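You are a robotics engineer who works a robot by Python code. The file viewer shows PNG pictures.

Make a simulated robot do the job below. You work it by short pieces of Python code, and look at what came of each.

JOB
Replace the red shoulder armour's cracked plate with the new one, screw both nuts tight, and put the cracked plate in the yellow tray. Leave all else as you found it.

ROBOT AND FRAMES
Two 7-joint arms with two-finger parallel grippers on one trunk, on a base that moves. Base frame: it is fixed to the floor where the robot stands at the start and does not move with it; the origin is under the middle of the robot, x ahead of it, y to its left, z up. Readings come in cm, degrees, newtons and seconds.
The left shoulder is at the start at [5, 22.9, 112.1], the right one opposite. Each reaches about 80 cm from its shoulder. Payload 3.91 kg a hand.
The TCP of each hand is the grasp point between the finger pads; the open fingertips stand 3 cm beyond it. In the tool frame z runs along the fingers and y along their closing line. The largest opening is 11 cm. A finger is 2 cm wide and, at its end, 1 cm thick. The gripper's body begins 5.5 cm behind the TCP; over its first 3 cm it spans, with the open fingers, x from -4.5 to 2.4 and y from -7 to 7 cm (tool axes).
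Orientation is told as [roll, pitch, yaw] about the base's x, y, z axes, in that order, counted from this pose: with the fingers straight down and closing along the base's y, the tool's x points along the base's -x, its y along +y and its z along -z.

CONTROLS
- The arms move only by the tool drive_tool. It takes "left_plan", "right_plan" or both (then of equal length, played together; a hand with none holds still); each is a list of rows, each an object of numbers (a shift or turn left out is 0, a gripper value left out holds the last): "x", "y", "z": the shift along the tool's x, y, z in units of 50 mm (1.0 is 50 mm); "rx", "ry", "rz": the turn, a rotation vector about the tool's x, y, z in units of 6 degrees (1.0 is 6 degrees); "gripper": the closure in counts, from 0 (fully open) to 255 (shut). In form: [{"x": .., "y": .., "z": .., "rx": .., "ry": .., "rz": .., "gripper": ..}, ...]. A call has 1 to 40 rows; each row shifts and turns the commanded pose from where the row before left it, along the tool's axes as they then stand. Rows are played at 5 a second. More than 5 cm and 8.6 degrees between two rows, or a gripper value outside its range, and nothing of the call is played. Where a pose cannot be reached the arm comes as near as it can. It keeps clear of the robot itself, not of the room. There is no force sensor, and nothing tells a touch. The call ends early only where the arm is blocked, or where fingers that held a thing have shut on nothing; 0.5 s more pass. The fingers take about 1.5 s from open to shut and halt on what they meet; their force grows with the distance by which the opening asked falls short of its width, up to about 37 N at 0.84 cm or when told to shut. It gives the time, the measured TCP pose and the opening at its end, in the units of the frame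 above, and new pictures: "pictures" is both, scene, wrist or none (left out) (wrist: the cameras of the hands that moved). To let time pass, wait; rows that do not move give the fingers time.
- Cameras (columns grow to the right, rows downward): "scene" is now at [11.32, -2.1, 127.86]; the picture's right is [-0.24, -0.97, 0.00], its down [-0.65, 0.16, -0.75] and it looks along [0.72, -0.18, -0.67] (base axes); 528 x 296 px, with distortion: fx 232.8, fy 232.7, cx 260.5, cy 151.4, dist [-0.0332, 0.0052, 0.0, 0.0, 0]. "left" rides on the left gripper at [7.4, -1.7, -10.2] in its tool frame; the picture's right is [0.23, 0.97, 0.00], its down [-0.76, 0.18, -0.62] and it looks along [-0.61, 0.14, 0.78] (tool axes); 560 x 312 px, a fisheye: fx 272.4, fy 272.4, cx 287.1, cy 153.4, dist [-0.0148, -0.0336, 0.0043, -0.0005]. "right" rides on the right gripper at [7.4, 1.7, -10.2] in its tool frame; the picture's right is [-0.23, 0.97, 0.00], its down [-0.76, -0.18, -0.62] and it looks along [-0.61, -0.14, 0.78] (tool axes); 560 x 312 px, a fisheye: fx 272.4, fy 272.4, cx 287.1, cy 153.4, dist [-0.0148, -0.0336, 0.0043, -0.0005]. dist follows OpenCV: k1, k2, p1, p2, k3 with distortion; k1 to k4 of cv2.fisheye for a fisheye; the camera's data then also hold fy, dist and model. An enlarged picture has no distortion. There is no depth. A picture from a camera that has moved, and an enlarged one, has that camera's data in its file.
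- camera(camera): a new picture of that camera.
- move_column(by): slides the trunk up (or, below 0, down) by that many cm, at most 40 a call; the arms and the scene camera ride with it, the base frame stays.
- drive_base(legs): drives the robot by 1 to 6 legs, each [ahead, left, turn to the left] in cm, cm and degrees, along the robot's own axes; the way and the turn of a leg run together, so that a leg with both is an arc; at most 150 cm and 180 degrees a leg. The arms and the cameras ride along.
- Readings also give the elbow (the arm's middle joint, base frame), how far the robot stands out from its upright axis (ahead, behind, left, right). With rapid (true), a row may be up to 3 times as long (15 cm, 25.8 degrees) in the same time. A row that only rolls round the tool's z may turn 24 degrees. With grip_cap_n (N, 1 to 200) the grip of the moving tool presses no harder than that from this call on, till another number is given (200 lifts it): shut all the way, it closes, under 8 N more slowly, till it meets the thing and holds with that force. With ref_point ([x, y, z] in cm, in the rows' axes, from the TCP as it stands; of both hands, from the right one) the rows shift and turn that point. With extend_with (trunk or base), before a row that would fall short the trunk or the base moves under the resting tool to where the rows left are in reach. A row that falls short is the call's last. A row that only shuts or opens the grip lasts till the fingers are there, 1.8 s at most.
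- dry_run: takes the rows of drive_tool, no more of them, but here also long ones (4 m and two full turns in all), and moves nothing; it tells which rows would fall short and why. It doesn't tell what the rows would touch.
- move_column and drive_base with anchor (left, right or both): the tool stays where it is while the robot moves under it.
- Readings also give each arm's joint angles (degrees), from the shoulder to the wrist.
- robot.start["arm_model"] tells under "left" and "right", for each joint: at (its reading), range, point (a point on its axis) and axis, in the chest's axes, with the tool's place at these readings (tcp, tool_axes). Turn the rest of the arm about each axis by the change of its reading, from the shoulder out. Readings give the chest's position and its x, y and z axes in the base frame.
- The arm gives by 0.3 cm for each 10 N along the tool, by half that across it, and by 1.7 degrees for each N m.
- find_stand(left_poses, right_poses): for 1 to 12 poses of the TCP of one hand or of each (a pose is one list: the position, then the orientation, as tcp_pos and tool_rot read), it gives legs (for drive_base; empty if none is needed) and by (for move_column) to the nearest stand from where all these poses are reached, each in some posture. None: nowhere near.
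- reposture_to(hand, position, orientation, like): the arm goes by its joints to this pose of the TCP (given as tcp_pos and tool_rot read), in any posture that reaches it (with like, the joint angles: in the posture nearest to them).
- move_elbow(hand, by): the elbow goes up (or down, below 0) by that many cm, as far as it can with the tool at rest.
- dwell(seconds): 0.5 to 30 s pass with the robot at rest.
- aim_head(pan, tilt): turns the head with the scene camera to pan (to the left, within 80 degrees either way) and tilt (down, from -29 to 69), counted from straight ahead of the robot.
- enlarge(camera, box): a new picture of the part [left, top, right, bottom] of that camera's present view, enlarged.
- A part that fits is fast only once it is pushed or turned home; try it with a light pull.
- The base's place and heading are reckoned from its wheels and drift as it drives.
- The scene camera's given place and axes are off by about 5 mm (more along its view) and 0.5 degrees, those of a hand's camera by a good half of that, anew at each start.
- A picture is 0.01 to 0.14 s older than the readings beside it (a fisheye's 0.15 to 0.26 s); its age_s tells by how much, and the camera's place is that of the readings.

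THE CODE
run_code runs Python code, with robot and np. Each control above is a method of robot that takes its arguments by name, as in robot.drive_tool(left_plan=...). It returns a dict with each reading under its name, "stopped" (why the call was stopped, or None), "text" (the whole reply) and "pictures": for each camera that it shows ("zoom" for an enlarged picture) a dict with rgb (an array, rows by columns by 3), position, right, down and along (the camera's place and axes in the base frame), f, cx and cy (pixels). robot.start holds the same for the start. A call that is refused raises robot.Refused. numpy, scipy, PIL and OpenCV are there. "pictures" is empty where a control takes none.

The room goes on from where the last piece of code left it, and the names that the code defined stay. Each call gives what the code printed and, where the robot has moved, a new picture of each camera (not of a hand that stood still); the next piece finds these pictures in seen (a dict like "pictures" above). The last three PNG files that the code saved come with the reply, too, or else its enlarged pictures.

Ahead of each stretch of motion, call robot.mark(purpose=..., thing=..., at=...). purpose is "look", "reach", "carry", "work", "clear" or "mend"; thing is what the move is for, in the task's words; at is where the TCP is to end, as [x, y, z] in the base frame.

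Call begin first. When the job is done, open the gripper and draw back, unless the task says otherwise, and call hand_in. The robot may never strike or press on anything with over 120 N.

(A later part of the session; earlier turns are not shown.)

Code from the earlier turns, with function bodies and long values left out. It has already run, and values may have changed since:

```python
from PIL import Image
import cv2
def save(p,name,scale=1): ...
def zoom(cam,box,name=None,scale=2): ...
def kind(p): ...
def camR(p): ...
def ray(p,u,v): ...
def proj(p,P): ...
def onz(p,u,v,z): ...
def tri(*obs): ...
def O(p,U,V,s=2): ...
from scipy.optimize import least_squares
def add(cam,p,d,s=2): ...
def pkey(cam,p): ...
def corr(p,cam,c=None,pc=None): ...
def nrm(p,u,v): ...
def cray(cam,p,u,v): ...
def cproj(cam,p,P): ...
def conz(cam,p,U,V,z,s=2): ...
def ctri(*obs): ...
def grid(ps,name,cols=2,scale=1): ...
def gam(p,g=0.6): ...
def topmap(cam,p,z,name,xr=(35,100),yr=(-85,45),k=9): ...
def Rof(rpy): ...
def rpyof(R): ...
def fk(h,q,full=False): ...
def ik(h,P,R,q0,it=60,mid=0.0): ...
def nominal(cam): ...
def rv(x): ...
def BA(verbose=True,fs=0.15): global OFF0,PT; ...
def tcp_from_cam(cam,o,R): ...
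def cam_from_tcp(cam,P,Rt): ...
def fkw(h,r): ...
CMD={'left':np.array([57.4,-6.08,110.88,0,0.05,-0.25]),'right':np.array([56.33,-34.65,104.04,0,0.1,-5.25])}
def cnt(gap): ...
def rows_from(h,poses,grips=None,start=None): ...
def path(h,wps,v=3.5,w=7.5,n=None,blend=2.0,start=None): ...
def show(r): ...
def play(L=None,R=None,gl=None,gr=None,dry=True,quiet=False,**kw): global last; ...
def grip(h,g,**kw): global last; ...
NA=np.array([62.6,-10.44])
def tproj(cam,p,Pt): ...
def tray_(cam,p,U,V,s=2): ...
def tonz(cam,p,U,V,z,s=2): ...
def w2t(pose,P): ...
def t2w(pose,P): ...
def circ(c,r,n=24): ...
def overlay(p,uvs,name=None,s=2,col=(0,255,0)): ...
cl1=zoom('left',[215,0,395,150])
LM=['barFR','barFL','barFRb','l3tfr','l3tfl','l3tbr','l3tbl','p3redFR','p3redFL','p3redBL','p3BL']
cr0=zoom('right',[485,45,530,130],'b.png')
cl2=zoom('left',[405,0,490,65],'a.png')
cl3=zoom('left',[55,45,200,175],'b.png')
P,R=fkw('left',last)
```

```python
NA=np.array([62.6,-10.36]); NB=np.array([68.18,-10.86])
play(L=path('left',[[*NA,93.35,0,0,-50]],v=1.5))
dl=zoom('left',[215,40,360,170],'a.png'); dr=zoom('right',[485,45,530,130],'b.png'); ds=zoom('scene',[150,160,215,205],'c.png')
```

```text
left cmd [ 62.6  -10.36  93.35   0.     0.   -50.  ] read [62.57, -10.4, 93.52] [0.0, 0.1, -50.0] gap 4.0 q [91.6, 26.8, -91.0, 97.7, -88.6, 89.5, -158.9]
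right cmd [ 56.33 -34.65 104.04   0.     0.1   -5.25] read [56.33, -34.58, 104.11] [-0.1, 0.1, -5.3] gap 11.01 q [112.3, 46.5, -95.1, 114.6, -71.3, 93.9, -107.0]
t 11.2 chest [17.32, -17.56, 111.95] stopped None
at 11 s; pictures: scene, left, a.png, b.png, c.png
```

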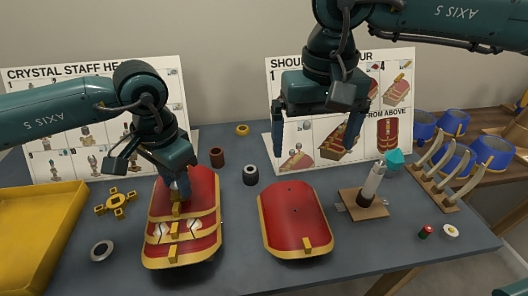

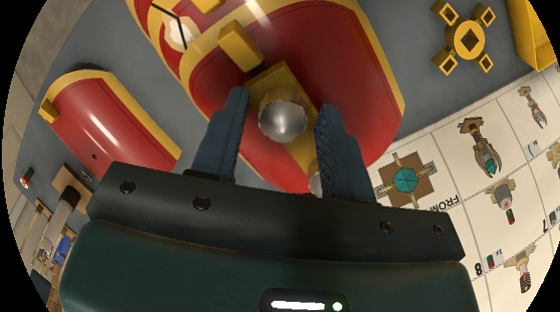

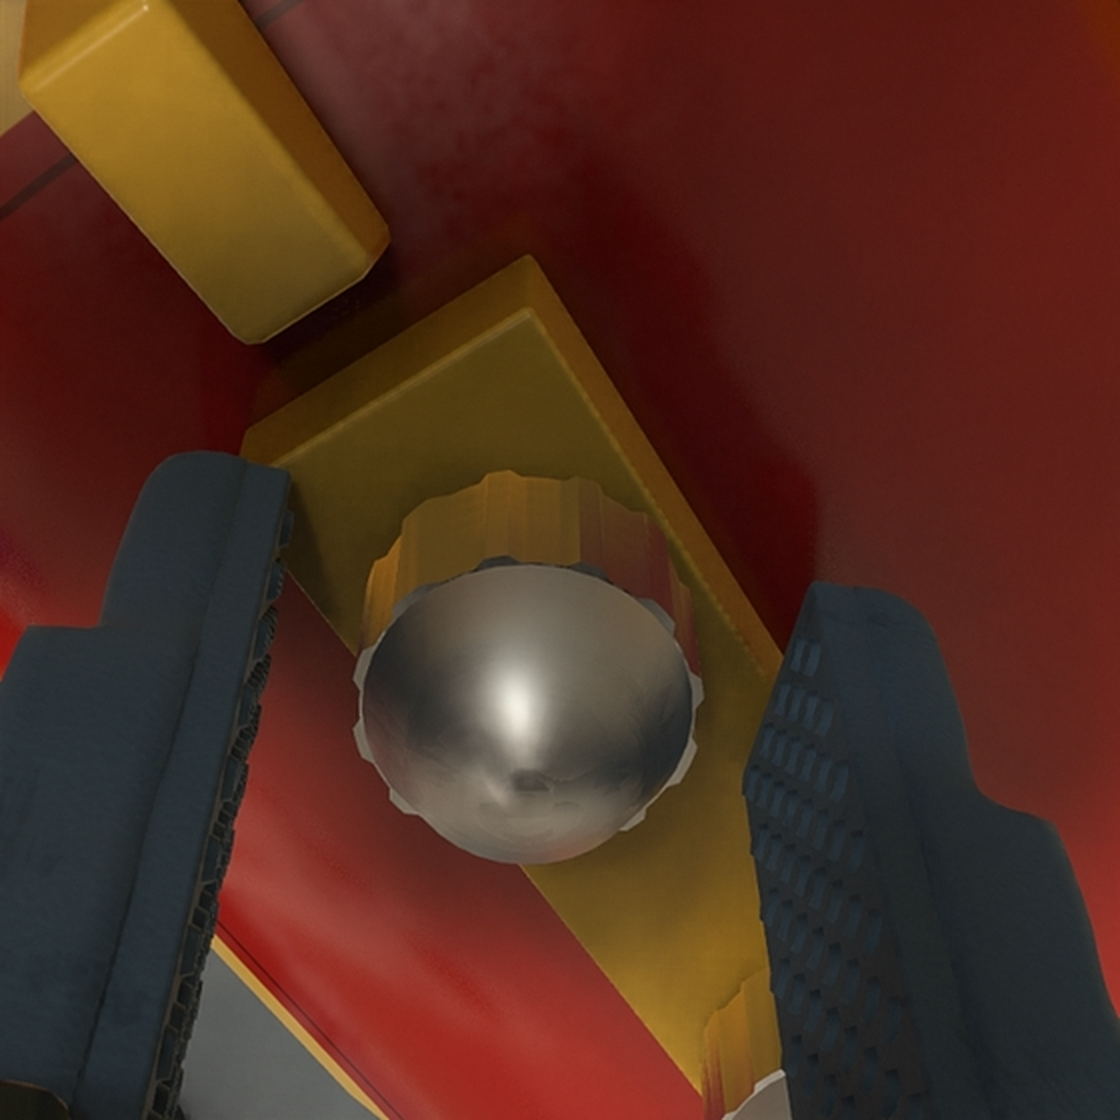

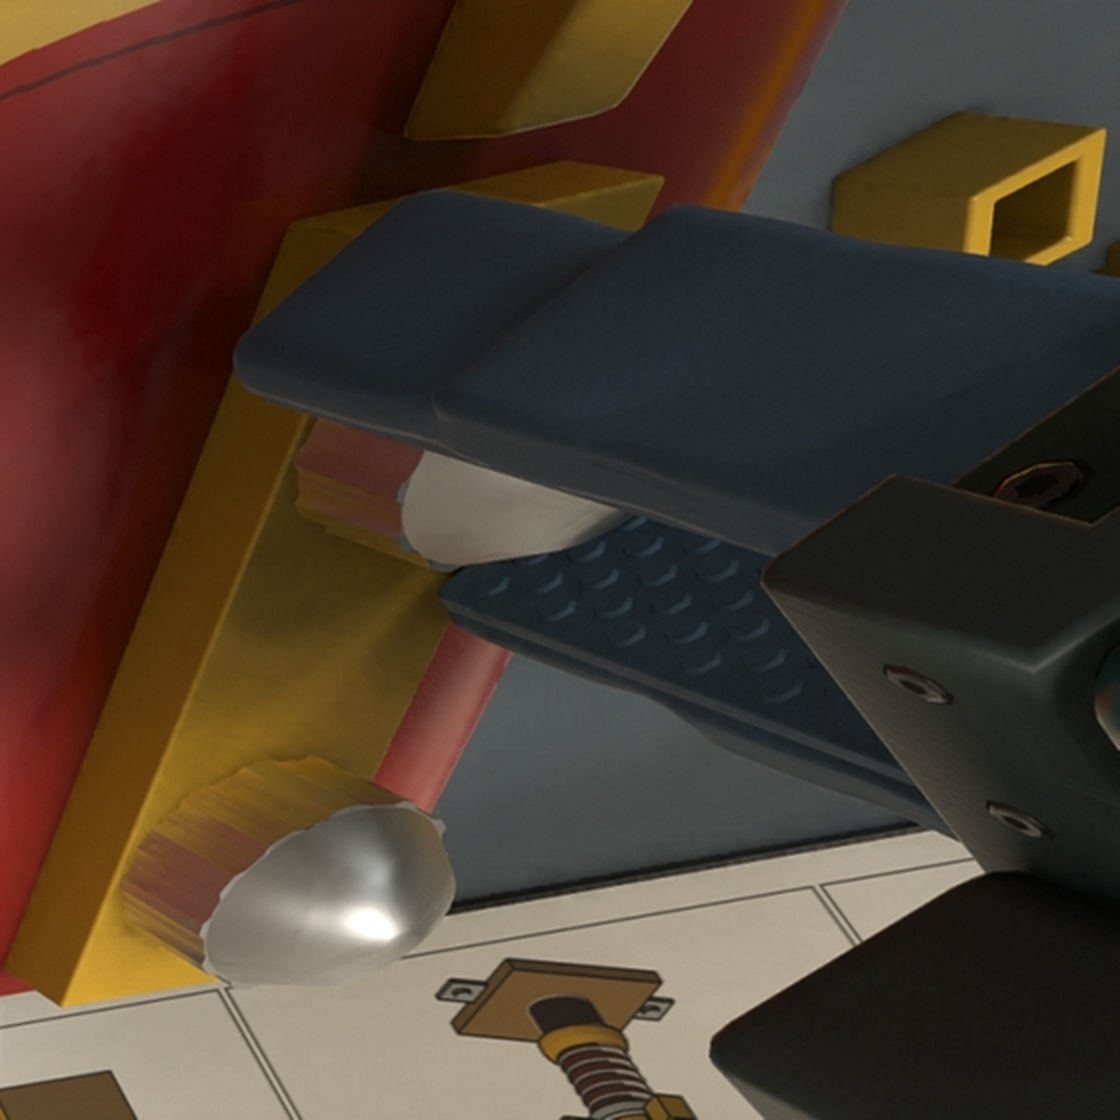

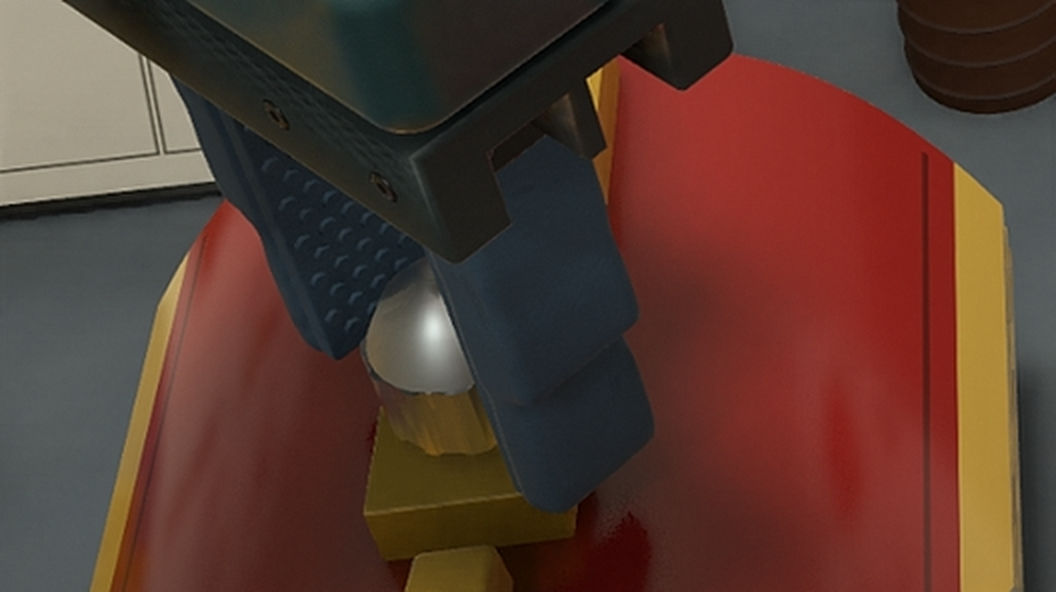

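```python
def handpose(h,own,ext=(),prior=None,sp=(.3,.3,.3,.15,.15,.15)):
    """own: [(pic,U,V,worldpoint)], ext: [(cam,pic,U,V,toolpoint)]"""
    x0=CMD[h].copy() if prior is None else np.array(prior,float)
    rs=[(tray_(h,p,U,V),np.array(PT[P] if isinstance(P,str) else P)) for p,U,V,P in own]; es=[(cray(c,*O(p,U,V)),np.array(P)) for c,p,U,V,P in ext]
    def f(x):
        r=[np.cross(w2t(x,P)[0]-o,d)/.03 for (o,d),P in rs]+[np.cross(t2w(x,P)-o,d)/.04 for (o,d),P in es]
        return np.concatenate(r+[(x-x0)/sp])
    s=least_squares(f,x0,loss='soft_l1',f_scale=2); print('pose',s.x.round(2),'minus cmd',(s.x-x0).round(2),'res',(np.linalg.norm(s.fun[:-6].reshape(-1,3),axis=1)*.03).round(2)); return s.x
x=handpose('left',[(dl,528,311,'barFL'),(dl,528,714,'nutA'),(dl,146,6,'l3tfl'),(dl,248,350,'l3tbr')],[('right',dr,438,593,[-.97,2.05,3]),('scene',ds,339,360,[.97,2.05,3])])
print(w2t(x,PT['nutA']), w2t(x,[62.6,-10.39,90.25]))
print(tonz('left',dl,354,708,2.0),tonz('left',dl,703,718,2.0),tonz('left',dl,505,470,3.35),tonz('left',dl,503,556,2.0))
```

```text
pose [ 62.59 -10.38  93.44   0.02  -0.05 -50.08] minus cmd [-0.01 -0.02  0.09  0.02 -0.05 -0.08] res [0.01 0.01 0.08 0.01 0.09 0.05]
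[[-0.00499574 -0.01629793  1.81976129]] [[-0.01599801 -0.00176634  3.18655131]]
[-0.361 -1.294  2.   ] [0.146 1.334 2.   ] [ 1.185 -0.466  3.35 ] [ 1.148 -0.45   2.   ]
at 11 s; pictures: none, as the robot has not moved
```

```python
def roll(h,y1,dz=0.0,step=22,start=None):
    """pure roll rows; the height change rides on a few slow rows at the start, middle and end"""
    c=(CMD[h] if start is None else start).copy(); tot=y1-c[5]; sg=np.sign(tot); out=[]
    slow=3 if abs(dz)>1e-6 else 2; rest=abs(tot)-8*slow; n=int(np.ceil(rest/step))
    seq=[(8,1)]+[(rest/n,0)]*(n//2)+([(8,1)] if slow==3 else [])+[(rest/n,0)]*(n-n//2)+[(8,1)]
    for a,m in seq:
        c=c.copy(); c[5]+=sg*a; c[2]+=m*dz/slow; out.append(c)
    return out
robot.mark(purpose='work',thing='front nut',at=[*NA,93.5])
grip('left',255)
play(L=roll('left',270,0.15))
el=zoom('left',[215,40,360,170],'a.png'); er=zoom('right',[485,45,530,130],'b.png'); es=zoom('scene',[150,160,215,205],'c.png')
```

```text
grip left gap 2.49 [62.77, -10.5, 93.48] [0.0, 0.2, -50.1] None
left cmd [ 62.6  -10.36  93.5    0.     0.   270.  ] read [62.61, -10.37, 93.56] [-0.1, 0.0, -89.9] gap 2.49 q [95.5, 26.4, -96.2, 97.7, -85.5, 85.7, 161.2]
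right cmd [ 56.33 -34.65 104.04   0.     0.1   -5.25] read [56.36, -34.58, 104.09] [0.0, 0.1, -5.3] gap 11.01 q [112.1, 46.5, -95.2, 114.8, -71.6, 93.6, -106.9]
t 15.8 chest [17.25, -17.52, 112.11] stopped None
at 16 s; pictures: scene, left, a.png, b.png, c.png
```

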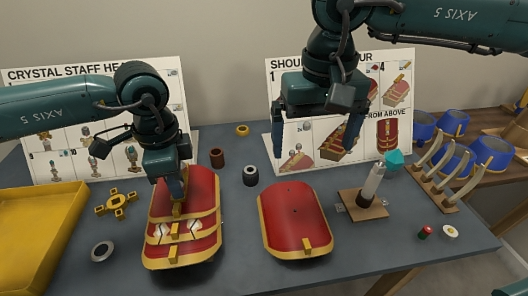

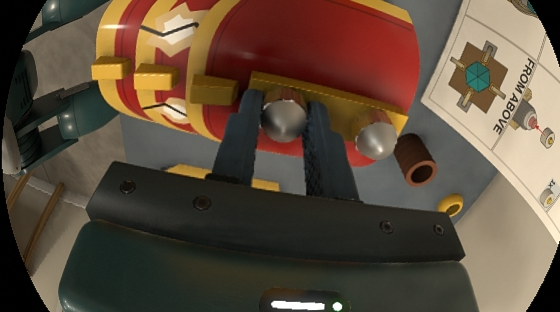

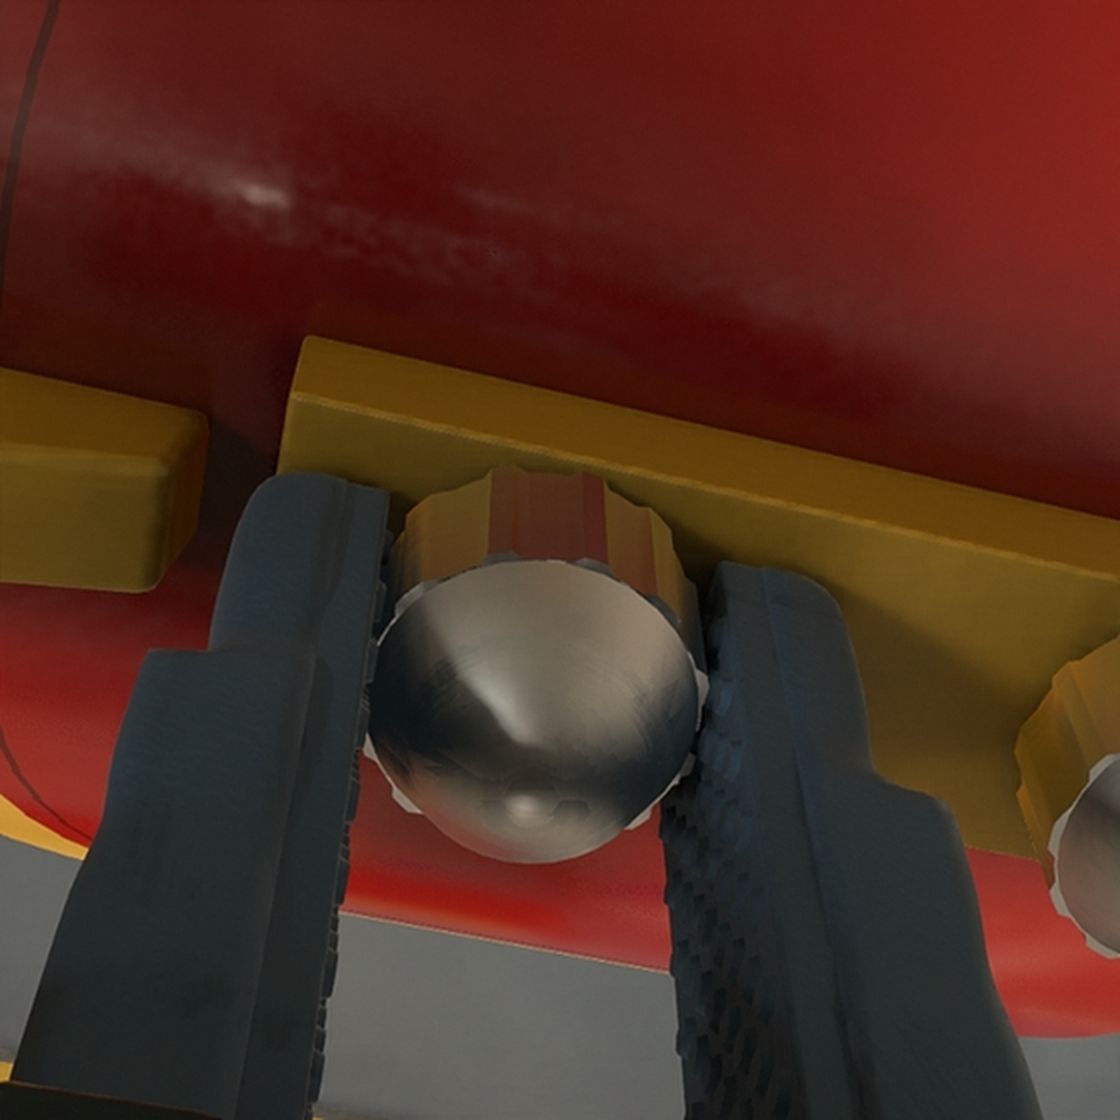

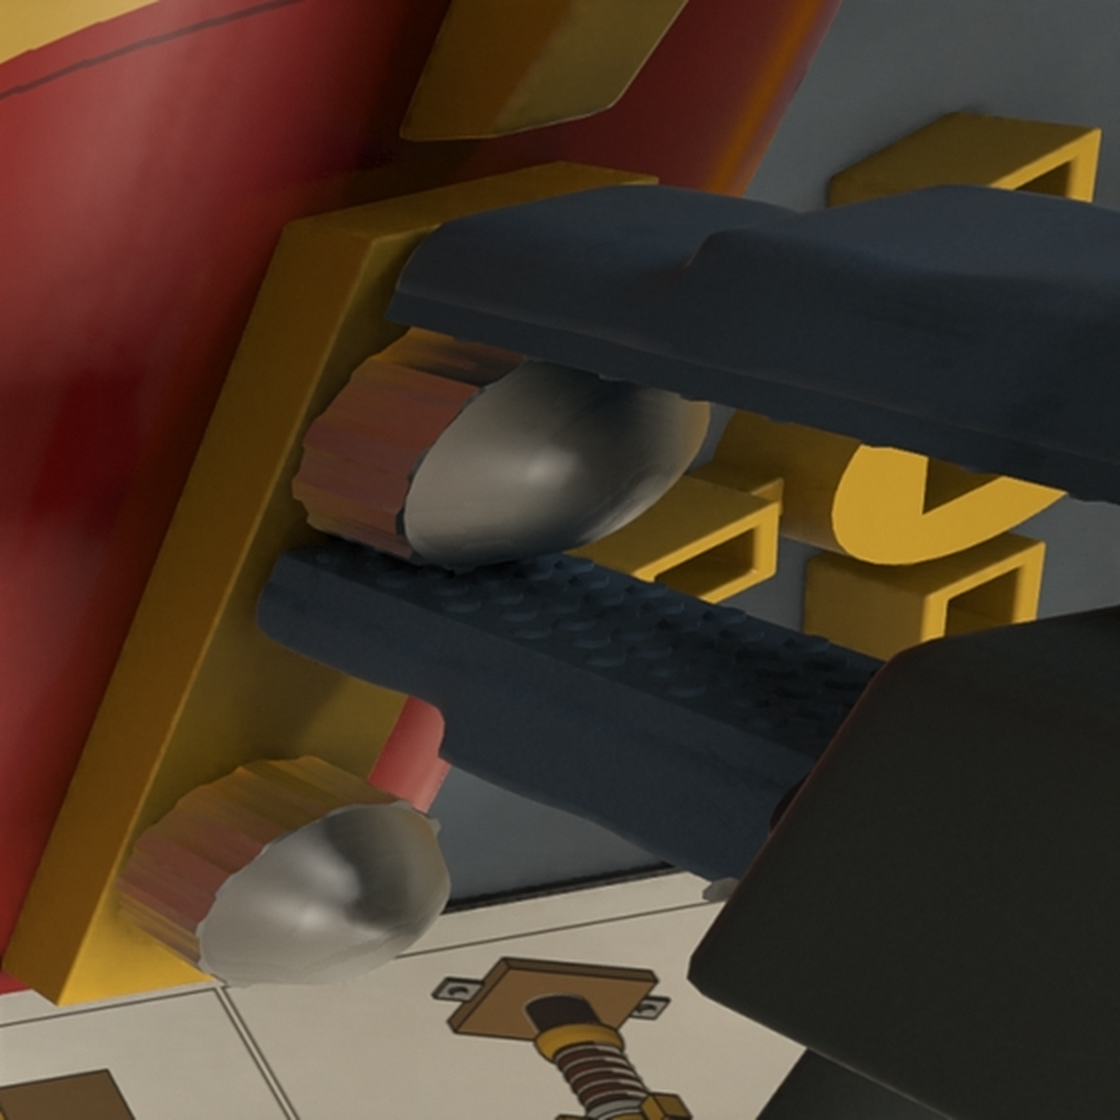

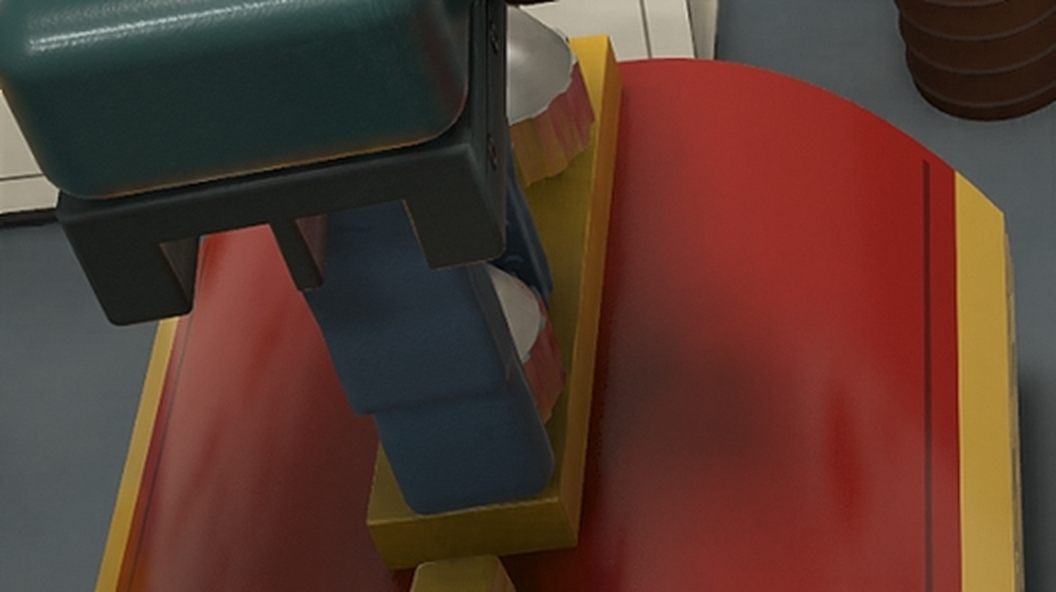

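```python
def unstroke(N,z0,dz=0.3,y0=-55,y1=275):
    grip('left',cnt(3.6))
    play(L=roll('left',y0,z0-CMD['left'][2],step=24),quiet=True)
    grip('left',255)
    play(L=roll('left',y1,dz,step=22))
def crop(p,b): return p['rgb'][b[1]:b[3],b[0]:b[2]]
HR=[cr0,er]
unstroke(NA,93.45,y0=-53,y1=275)
el=zoom('left',[215,40,360,170],'a.png'); HR.append(zoom('right',[485,45,530,130],'b.png'))
```

```text
grip left gap 3.54 [62.61, -10.4, 93.43] [-0.2, 0.1, -89.8] None
grip left gap 2.46 [62.59, -10.4, 93.48] [-0.1, 0.1, -53.0] None
left cmd [ 62.6  -10.36  93.75   0.     0.   275.  ] read [62.69, -10.45, 93.52] [0.0, -0.2, -85.0] gap 2.46 q [96.3, 26.6, -96.7, 98.0, -85.0, 85.2, 166.1]
right cmd [ 56.33 -34.65 104.04   0.     0.1   -5.25] read [56.38, -34.58, 104.09] [-0.1, 0.2, -5.3] gap 11.01 q [112.3, 46.5, -95.1, 114.6, -71.3, 93.9, -107.0]
t 24.5 chest [17.37, -17.51, 111.9] stopped None
at 24 s; pictures: scene, left, a.png, b.png
```

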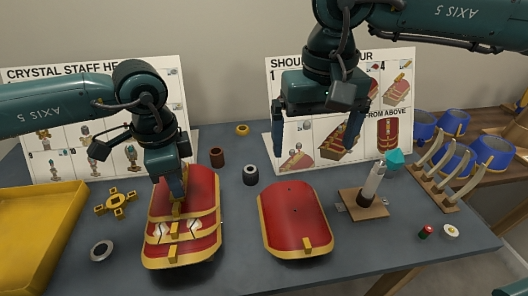

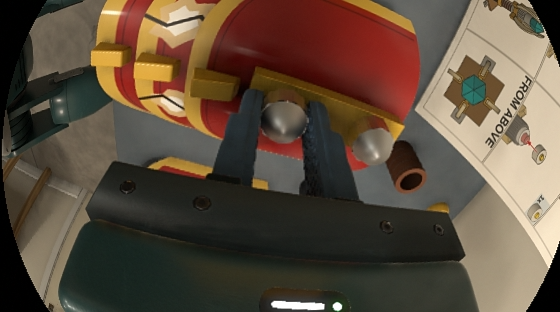

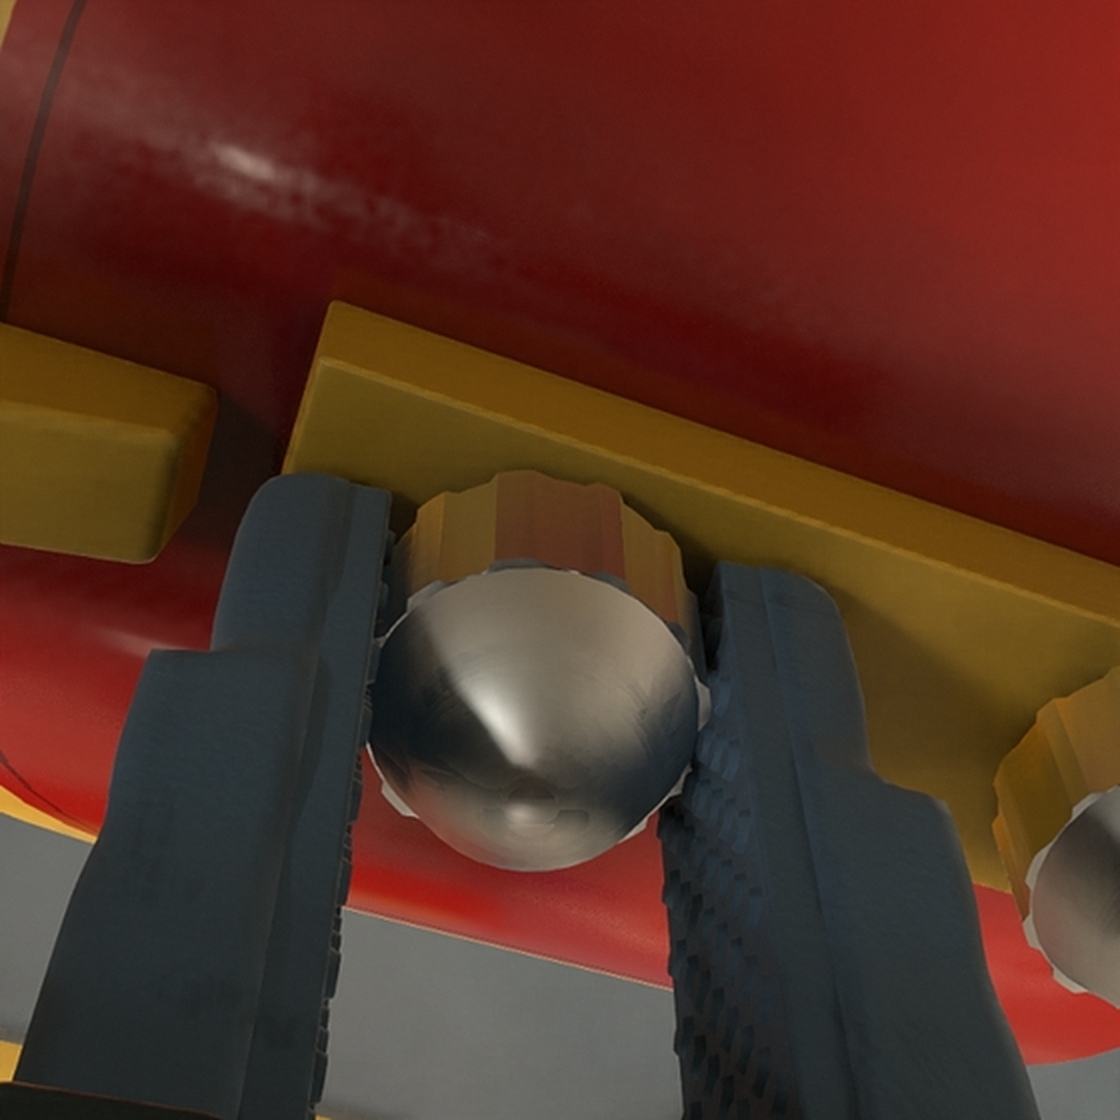

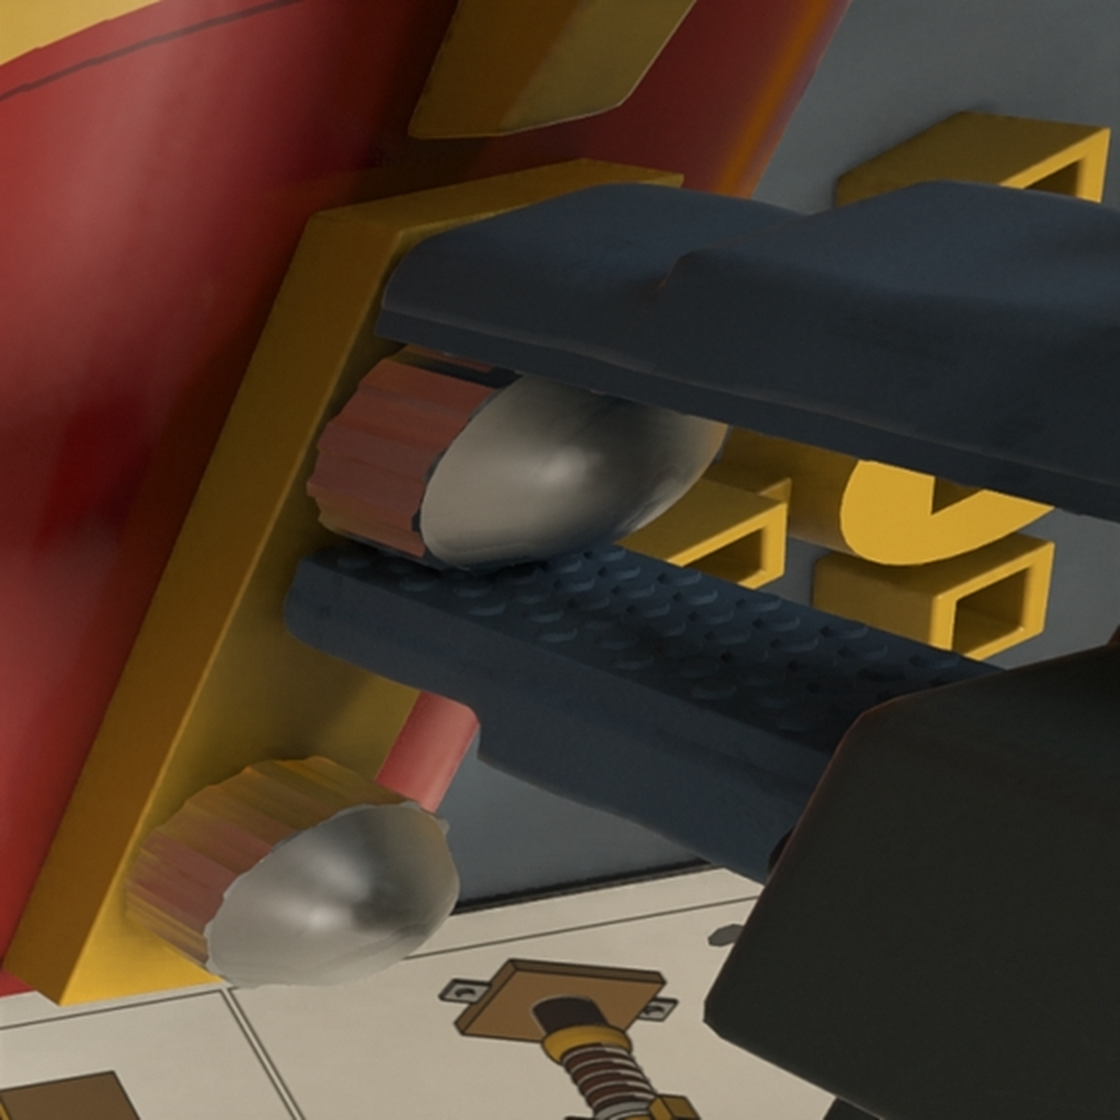

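```python
def reg(p,ref,box=(200,455,400,540)):
    g=lambda q:cv2.cvtColor(q['rgb'],cv2.COLOR_RGB2GRAY).astype(np.float32)
    t=g(ref)[box[1]:box[3],box[0]:box[2]]; m=cv2.matchTemplate(g(p),t,cv2.TM_CCOEFF_NORMED); y,x=np.unravel_index(m.argmax(),m.shape)
    sub=lambda a,b,c:0.5*(a-c)/(a-2*b+c)
    dx=x+sub(*m[y,x-1:x+2])-box[0]; dy=y+sub(*m[y-1:y+2,x])-box[1]
    return cv2.warpAffine(p['rgb'],np.float32([[1,0,-dx],[0,1,-dy]]),p['rgb'].shape[1::-1],flags=cv2.INTER_CUBIC)
def strip(ps,ref,b,name,s=3):
    out=[]
    for p in ps:
        im=cv2.resize(reg(p,ref)[b[1]:b[3],b[0]:b[2]],None,fx=s,fy=s,interpolation=cv2.INTER_CUBIC); out.append((255*(im/255.)**.75).astype(np.uint8))
    save(np.vstack(out),name)
print((cproj('right',cr0,[62.6,-10.4,92.6])-cproj('right',cr0,[62.6,-10.4,91.6]))*3)
unstroke(NA,93.6,y0=-53,y1=275)
HR.append(zoom('right',[485,45,530,130])); strip([HR[0]]+HR[-2:],cr0,(100,170,400,300),'a.png')
```

```text
[[131.02388022  36.90527503]]
grip left gap 3.65 [62.53, -10.55, 93.83] [0.0, -0.2, -84.9] None
grip left gap 2.3 [62.64, -10.25, 93.68] [-0.1, 0.1, -53.2] None
left cmd [ 62.6  -10.36  93.9    0.     0.   275.  ] read [62.8, -10.38, 93.62] [0.0, 0.0, -85.1] gap 2.3 q [96.5, 26.4, -96.9, 97.8, -84.7, 85.3, 166.0]
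right cmd [ 56.33 -34.65 104.04   0.     0.1   -5.25] read [56.38, -34.6, 104.06] [-0.1, 0.2, -5.3] gap 11.01 q [112.3, 46.5, -95.1, 114.6, -71.3, 93.9, -107.0]
t 33.3 chest [17.39, -17.66, 111.95] stopped None
at 33 s; pictures: scene, a.png
```

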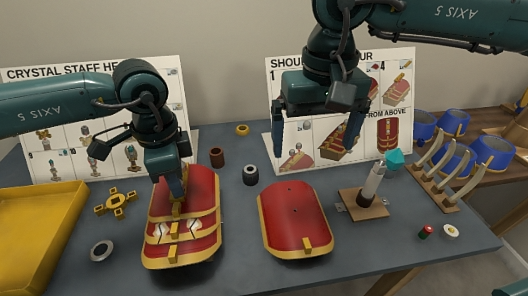

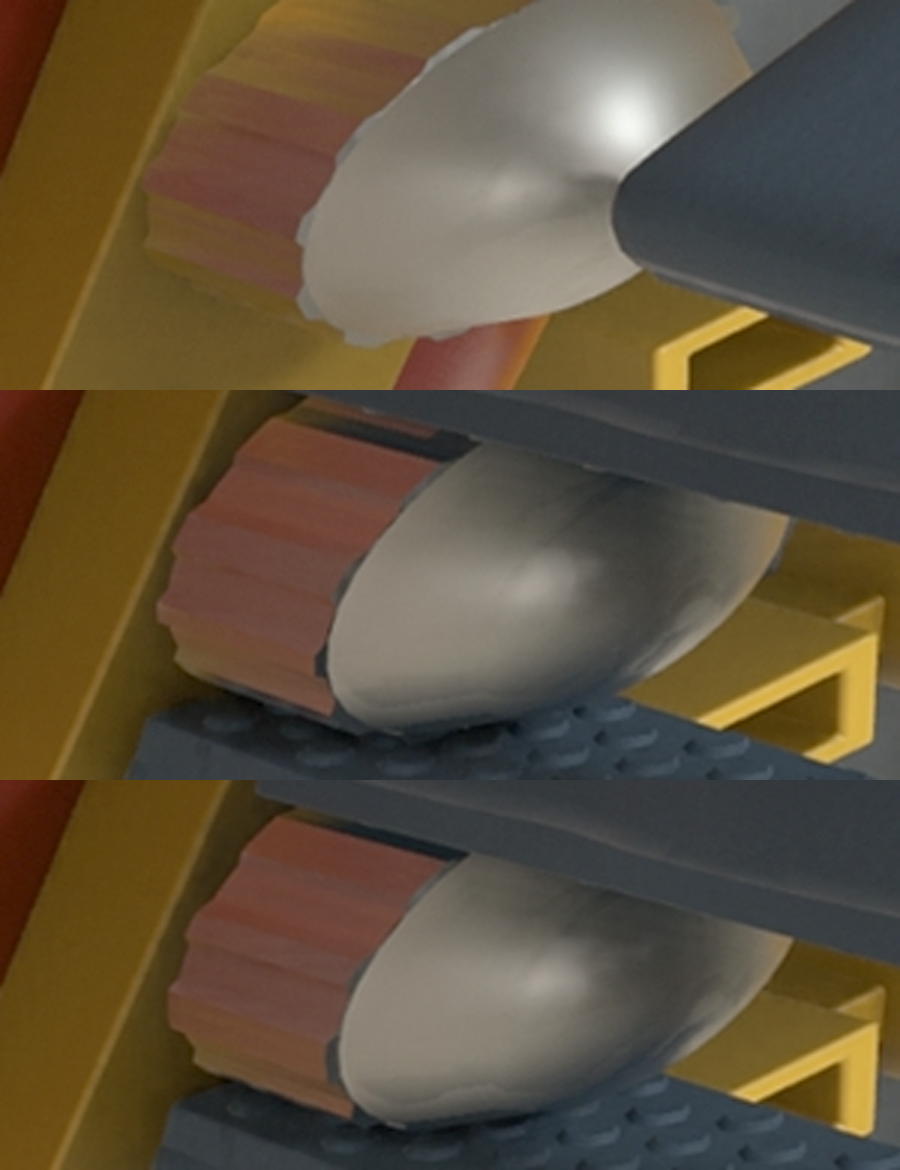

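```python
def shift(a,b,box,m=25):
    g=lambda q:cv2.cvtColor(q,cv2.COLOR_RGB2GRAY).astype(np.float32)
    t=g(b)[box[1]:box[3],box[0]:box[2]]; s=g(a)[box[1]-m:box[3]+m,box[0]-m:box[2]+m]; M=cv2.matchTemplate(s,t,cv2.TM_CCOEFF_NORMED); y,x=np.unravel_index(M[1:-1,1:-1].argmax(),M[1:-1,1:-1].shape); x+=1;y+=1
    sub=lambda a,b,c:0.5*(a-c)/(a-2*b+c)
    return np.array([x+sub(*M[y,x-1:x+2])-m,y+sub(*M[y-1:y+2,x])-m]),float(M.max())
BA_=(205,222,290,272)
for i in (2,3): d,q=shift(reg(HR[i],cr0),reg(HR[i-1],cr0),BA_); print(d/42,q)
nst=3; rise=0.27
for k in range(3):
    unstroke(NA,93.4+rise,dz=0.35,y0=-53,y1=275); nst+=1
    HR.append(zoom('right',[485,45,530,130]))
    o=int((rise-.2)*42); d,q=shift(reg(HR[-1],cr0),reg(HR[-2],cr0),(205+o,222+o//4,290+o,272+o//4)); print('stroke',nst,'rise',d/42,q)
    if abs(d[0]/42-0.09)>0.07 or q<0.8: break
    rise+=0.091
strip(HR[-3:],cr0,(100,170,400,300),'a.png')
```

```text
[0.1056049  0.02935796] 0.9808821082115173
[0.08581514 0.03694243] 0.9850693941116333
grip left gap 3.61 [62.6, -10.41, 93.86] [0.0, -0.1, -85.1] None
grip left gap 2.43 [62.77, -10.55, 93.67] [-0.2, 0.0, -53.0] None
left cmd [ 62.6  -10.36  94.02   0.     0.   275.  ] read [62.68, -10.52, 93.65] [-0.2, -0.2, -84.8] gap 2.42 q [96.0, 26.6, -96.2, 97.9, -85.0, 85.5, 166.3]
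right cmd [ 56.33 -34.65 104.04   0.     0.1   -5.25] read [56.4, -34.61, 104.06] [0.0, 0.2, -5.3] gap 11.01 q [112.2, 46.5, -95.1, 114.7, -71.4, 93.8, -107.0]
t 42.2 chest [17.4, -17.68, 112.03] stopped None
stroke 4 rise [0.1007823 0.0161942] 0.9769018292427063
grip left gap 3.64 [62.44, -10.44, 94.01] [-0.1, -0.2, -85.0] None
grip left gap 2.46 [62.75, -10.31, 93.66] [0.1, 0.0, -53.2] None
left cmd [ 62.6  -10.36  94.11   0.     0.   275.  ] read [62.53, -10.24, 94.17] [0.2, -0.2, -85.0] gap 2.46 q [96.8, 26.8, -96.7, 98.2, -84.6, 85.2, 166.2]
right cmd [ 56.33 -34.65 104.04   0.     0.1   -5.25] read [56.36, -34.58, 104.08] [-0.1, 0.2, -5.3] gap 11.01 q [112.2, 46.5, -95.2, 114.7, -71.5, 93.7, -106.9]
t 50.9 chest [17.35, -17.65, 112.07] stopped None
stroke 5 rise [0.21397687 0.05492167] 0.9842304587364197
at 51 s; pictures: scene, left, a.png
```

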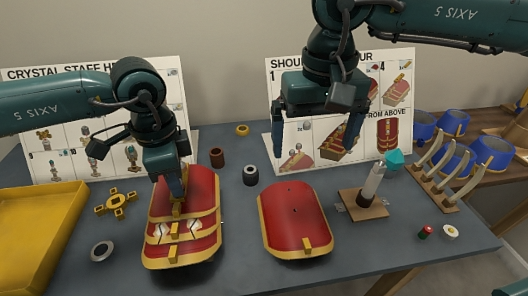

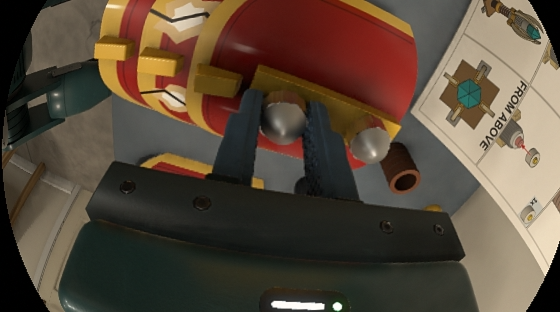

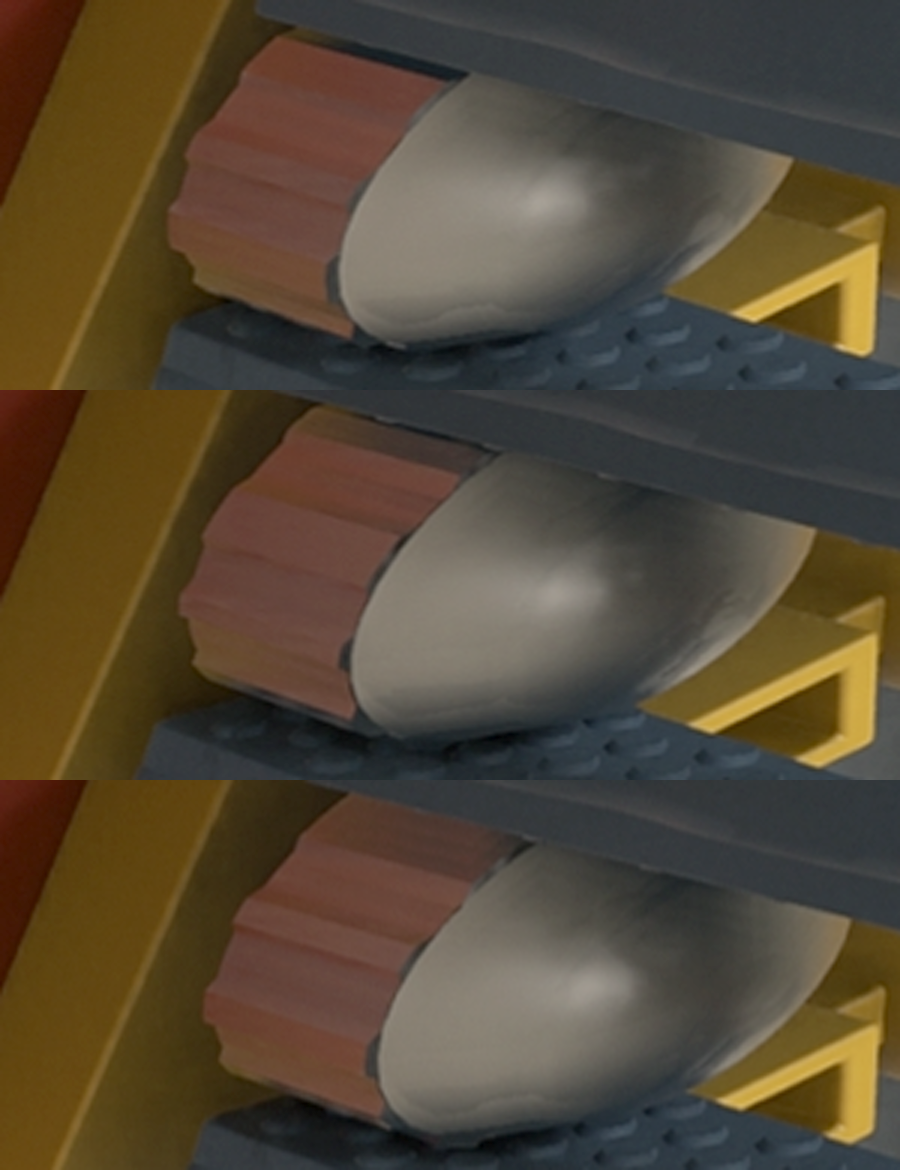

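```python
inA0=zoom('left',[215,40,360,170])
robot.mark(purpose='carry',thing='front nut',at=[51.5,10,83.4])
play(L=path('left',[[*NA,94.6,0,0,275]],v=0.4,blend=1))
HR.append(zoom('right',[485,45,530,130])); d,q=shift(reg(HR[-1],cr0),reg(HR[-2],cr0),(220,226,305,276),m=35); print(d/42,q)
if d[0]/42>0.35:
    play(L=path('left',[[*NA,97.2,0,0,275]],v=1.5))
inA=zoom('left',[215,40,360,170],'a.png'); rA=zoom('right',[485,45,530,130],'b.png'); sA=zoom('scene',[150,160,215,205],'c.png')
```

```text
left cmd [ 62.6  -10.36  94.6    0.     0.   275.  ] read [62.5, -10.13, 94.65] [0.2, -0.3, -85.3] gap 2.46 q [97.2, 26.9, -96.3, 98.2, -84.2, 85.7, 165.8]
right cmd [ 56.33 -34.65 104.04   0.     0.1   -5.25] read [56.37, -34.58, 104.08] [-0.1, 0.2, -5.3] gap 11.01 q [112.2, 46.5, -95.2, 114.7, -71.5, 93.7, -106.9]
t 51.8 chest [17.35, -17.65, 112.07] stopped None
[0.57538108 0.20270203] 0.9832379817962646
left cmd [ 62.6  -10.36  97.2    0.     0.   275.  ] read [62.5, -10.38, 97.13] [0.2, -0.4, -85.1] gap 2.46 q [99.5, 26.9, -94.6, 97.7, -81.8, 88.2, 165.5]
right cmd [ 56.33 -34.65 104.04   0.     0.1   -5.25] read [56.36, -34.58, 104.08] [-0.1, 0.2, -5.3] gap 11.01 q [112.2, 46.5, -95.2, 114.7, -71.5, 93.7, -106.9]
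t 52.9 chest [17.35, -17.65, 112.07] stopped None
at 53 s; pictures: scene, left, a.png, b.png, c.png
```

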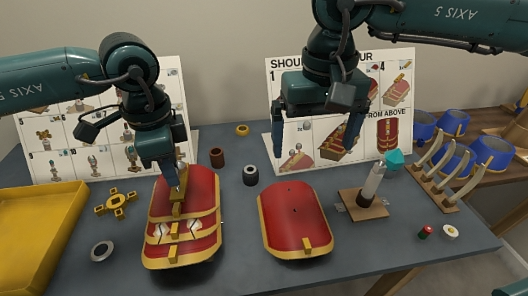

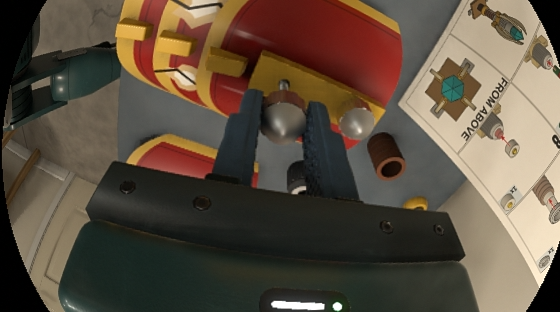

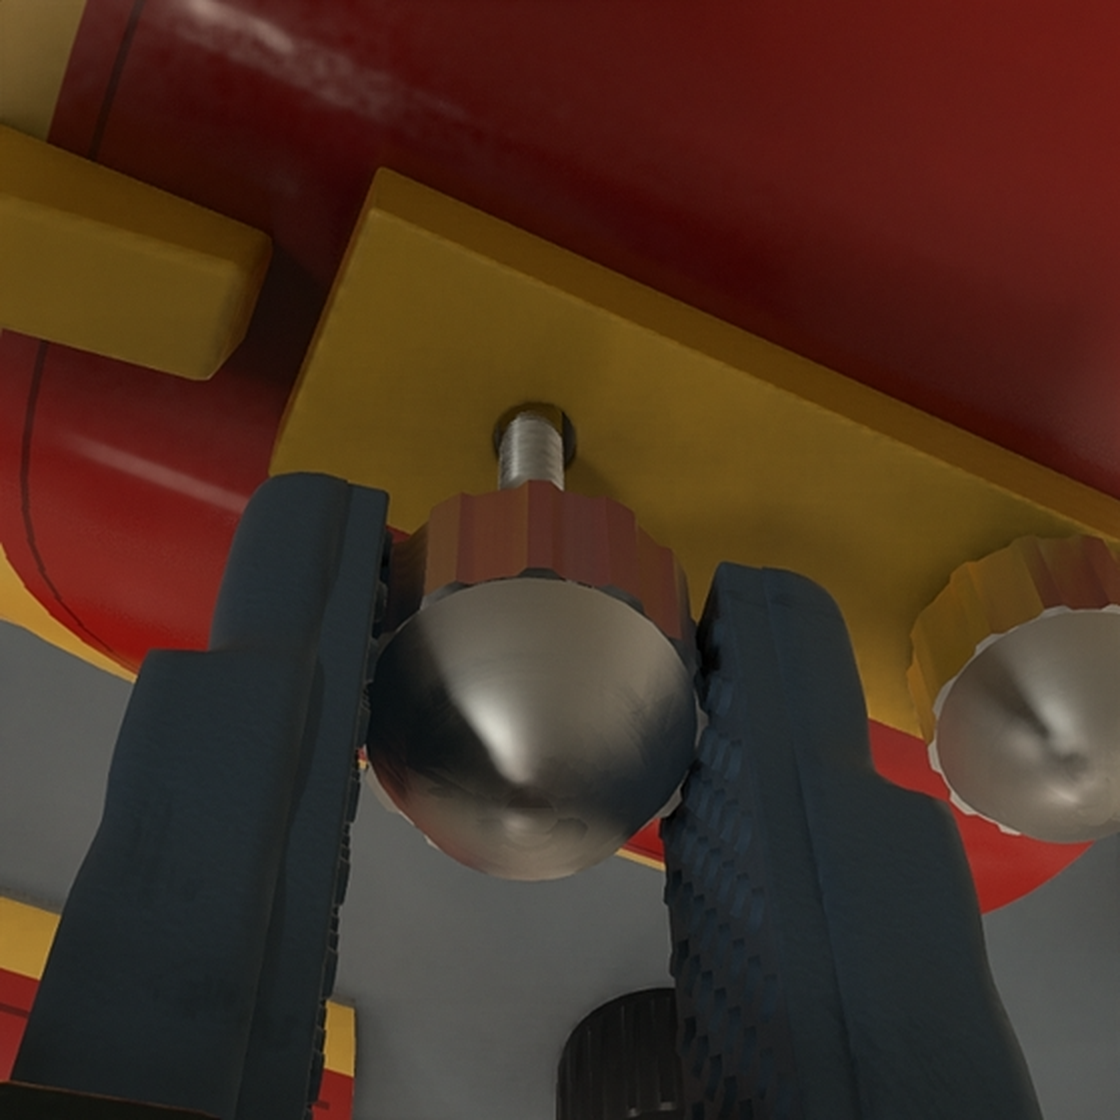

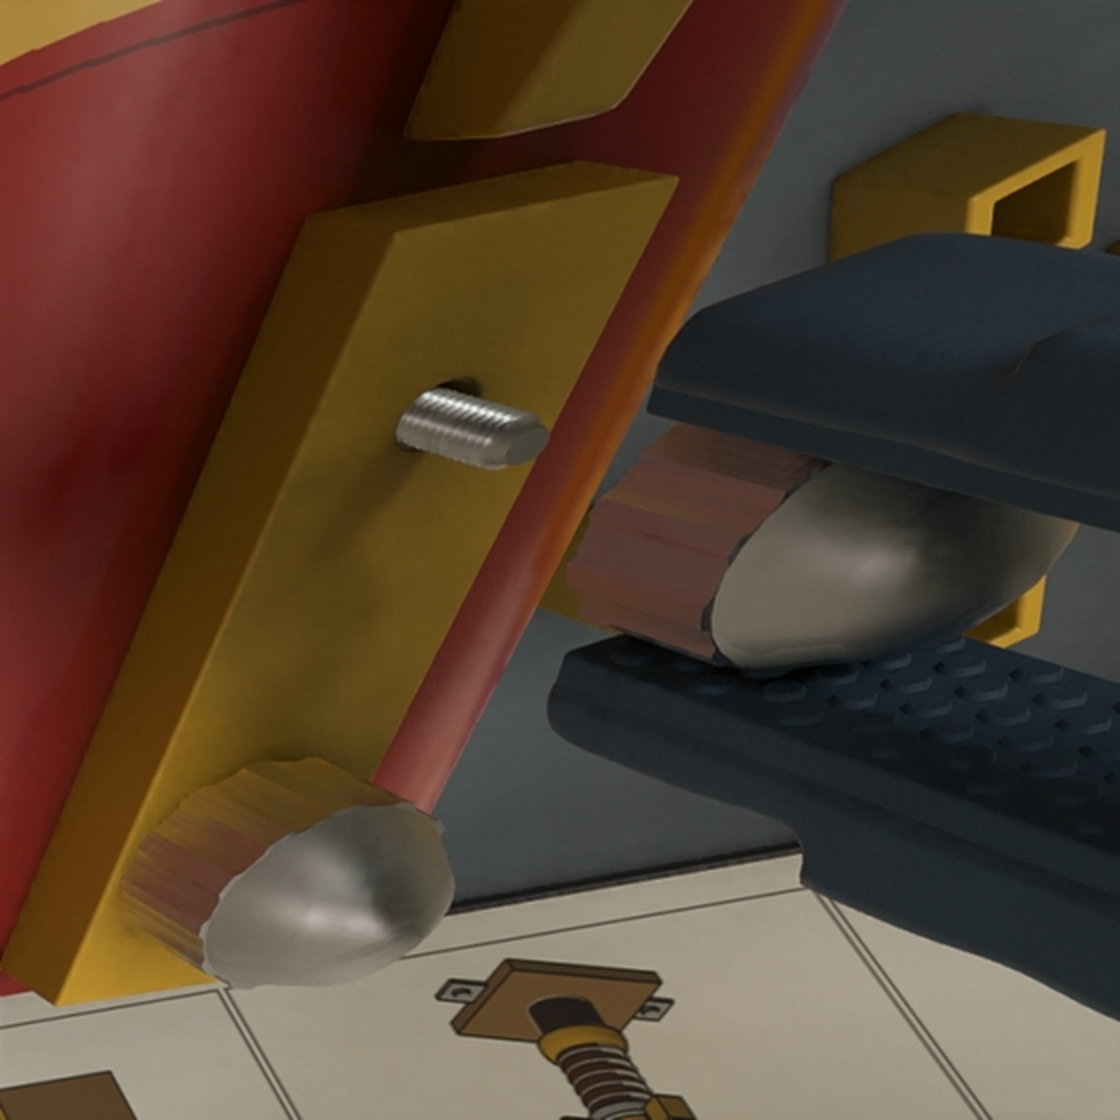

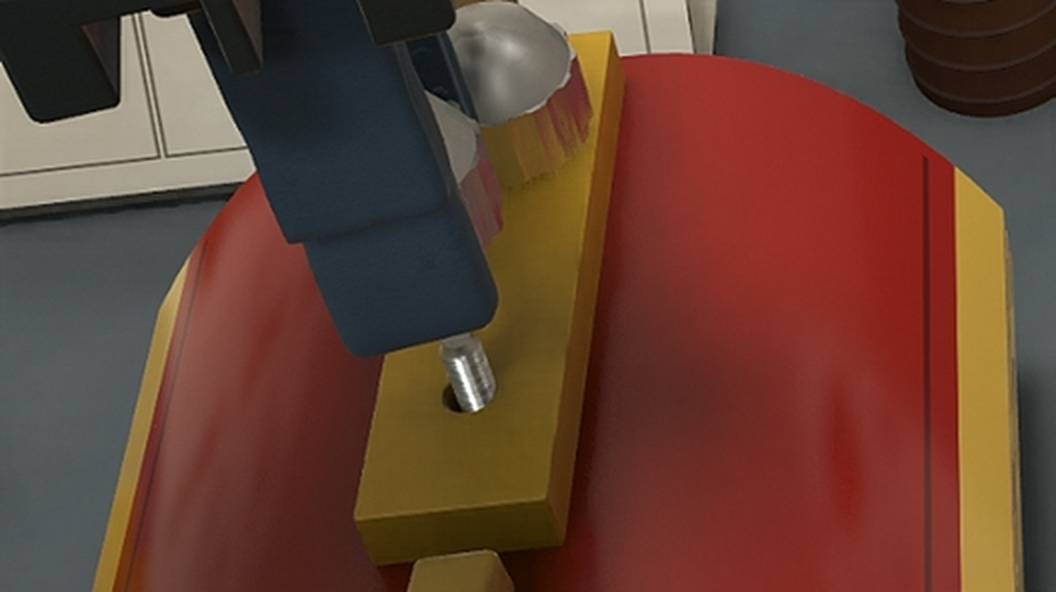

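```python
print('stud tip',ctri(('right',rA,526,443),('scene',sA,456,336)))
SA=np.array([51.7,10.0]); SB=np.array([51.0,3.3])
p=path('left',[[53.5,7,95,0,0,190],[*SA,87,0,0,175],[*SA,84.2,0,0,175]],w=8.3)
p+=path('left',[[*SA,82.95,0,0,175]],v=0.7,blend=1,start=p[-1])
play(L=p)
z1=zoom('left',[215,40,360,170],'a.png'); z2=zoom('scene',[40,235,130,296],'b.png')
```

```text
stud tip (array([ 62.66, -10.36,  91.55]), [0.05, 0.05])
left cmd [ 51.7   10.    82.95   0.     0.   175.  ] read [51.77, 9.95, 82.97] [0.2, 0.2, 175.2] gap 2.46 q [83.3, 69.8, -103.6, 126.0, -103.9, 75.2, 53.6]
right cmd [ 56.33 -34.65 104.04   0.     0.1   -5.25] read [56.36, -34.58, 104.08] [-0.1, 0.2, -5.3] gap 11.01 q [112.3, 46.5, -95.1, 114.6, -71.3, 93.9, -107.0]
t 56.9 chest [17.35, -17.55, 111.89] stopped None
at 57 s; pictures: scene, left, a.png, b.png
```

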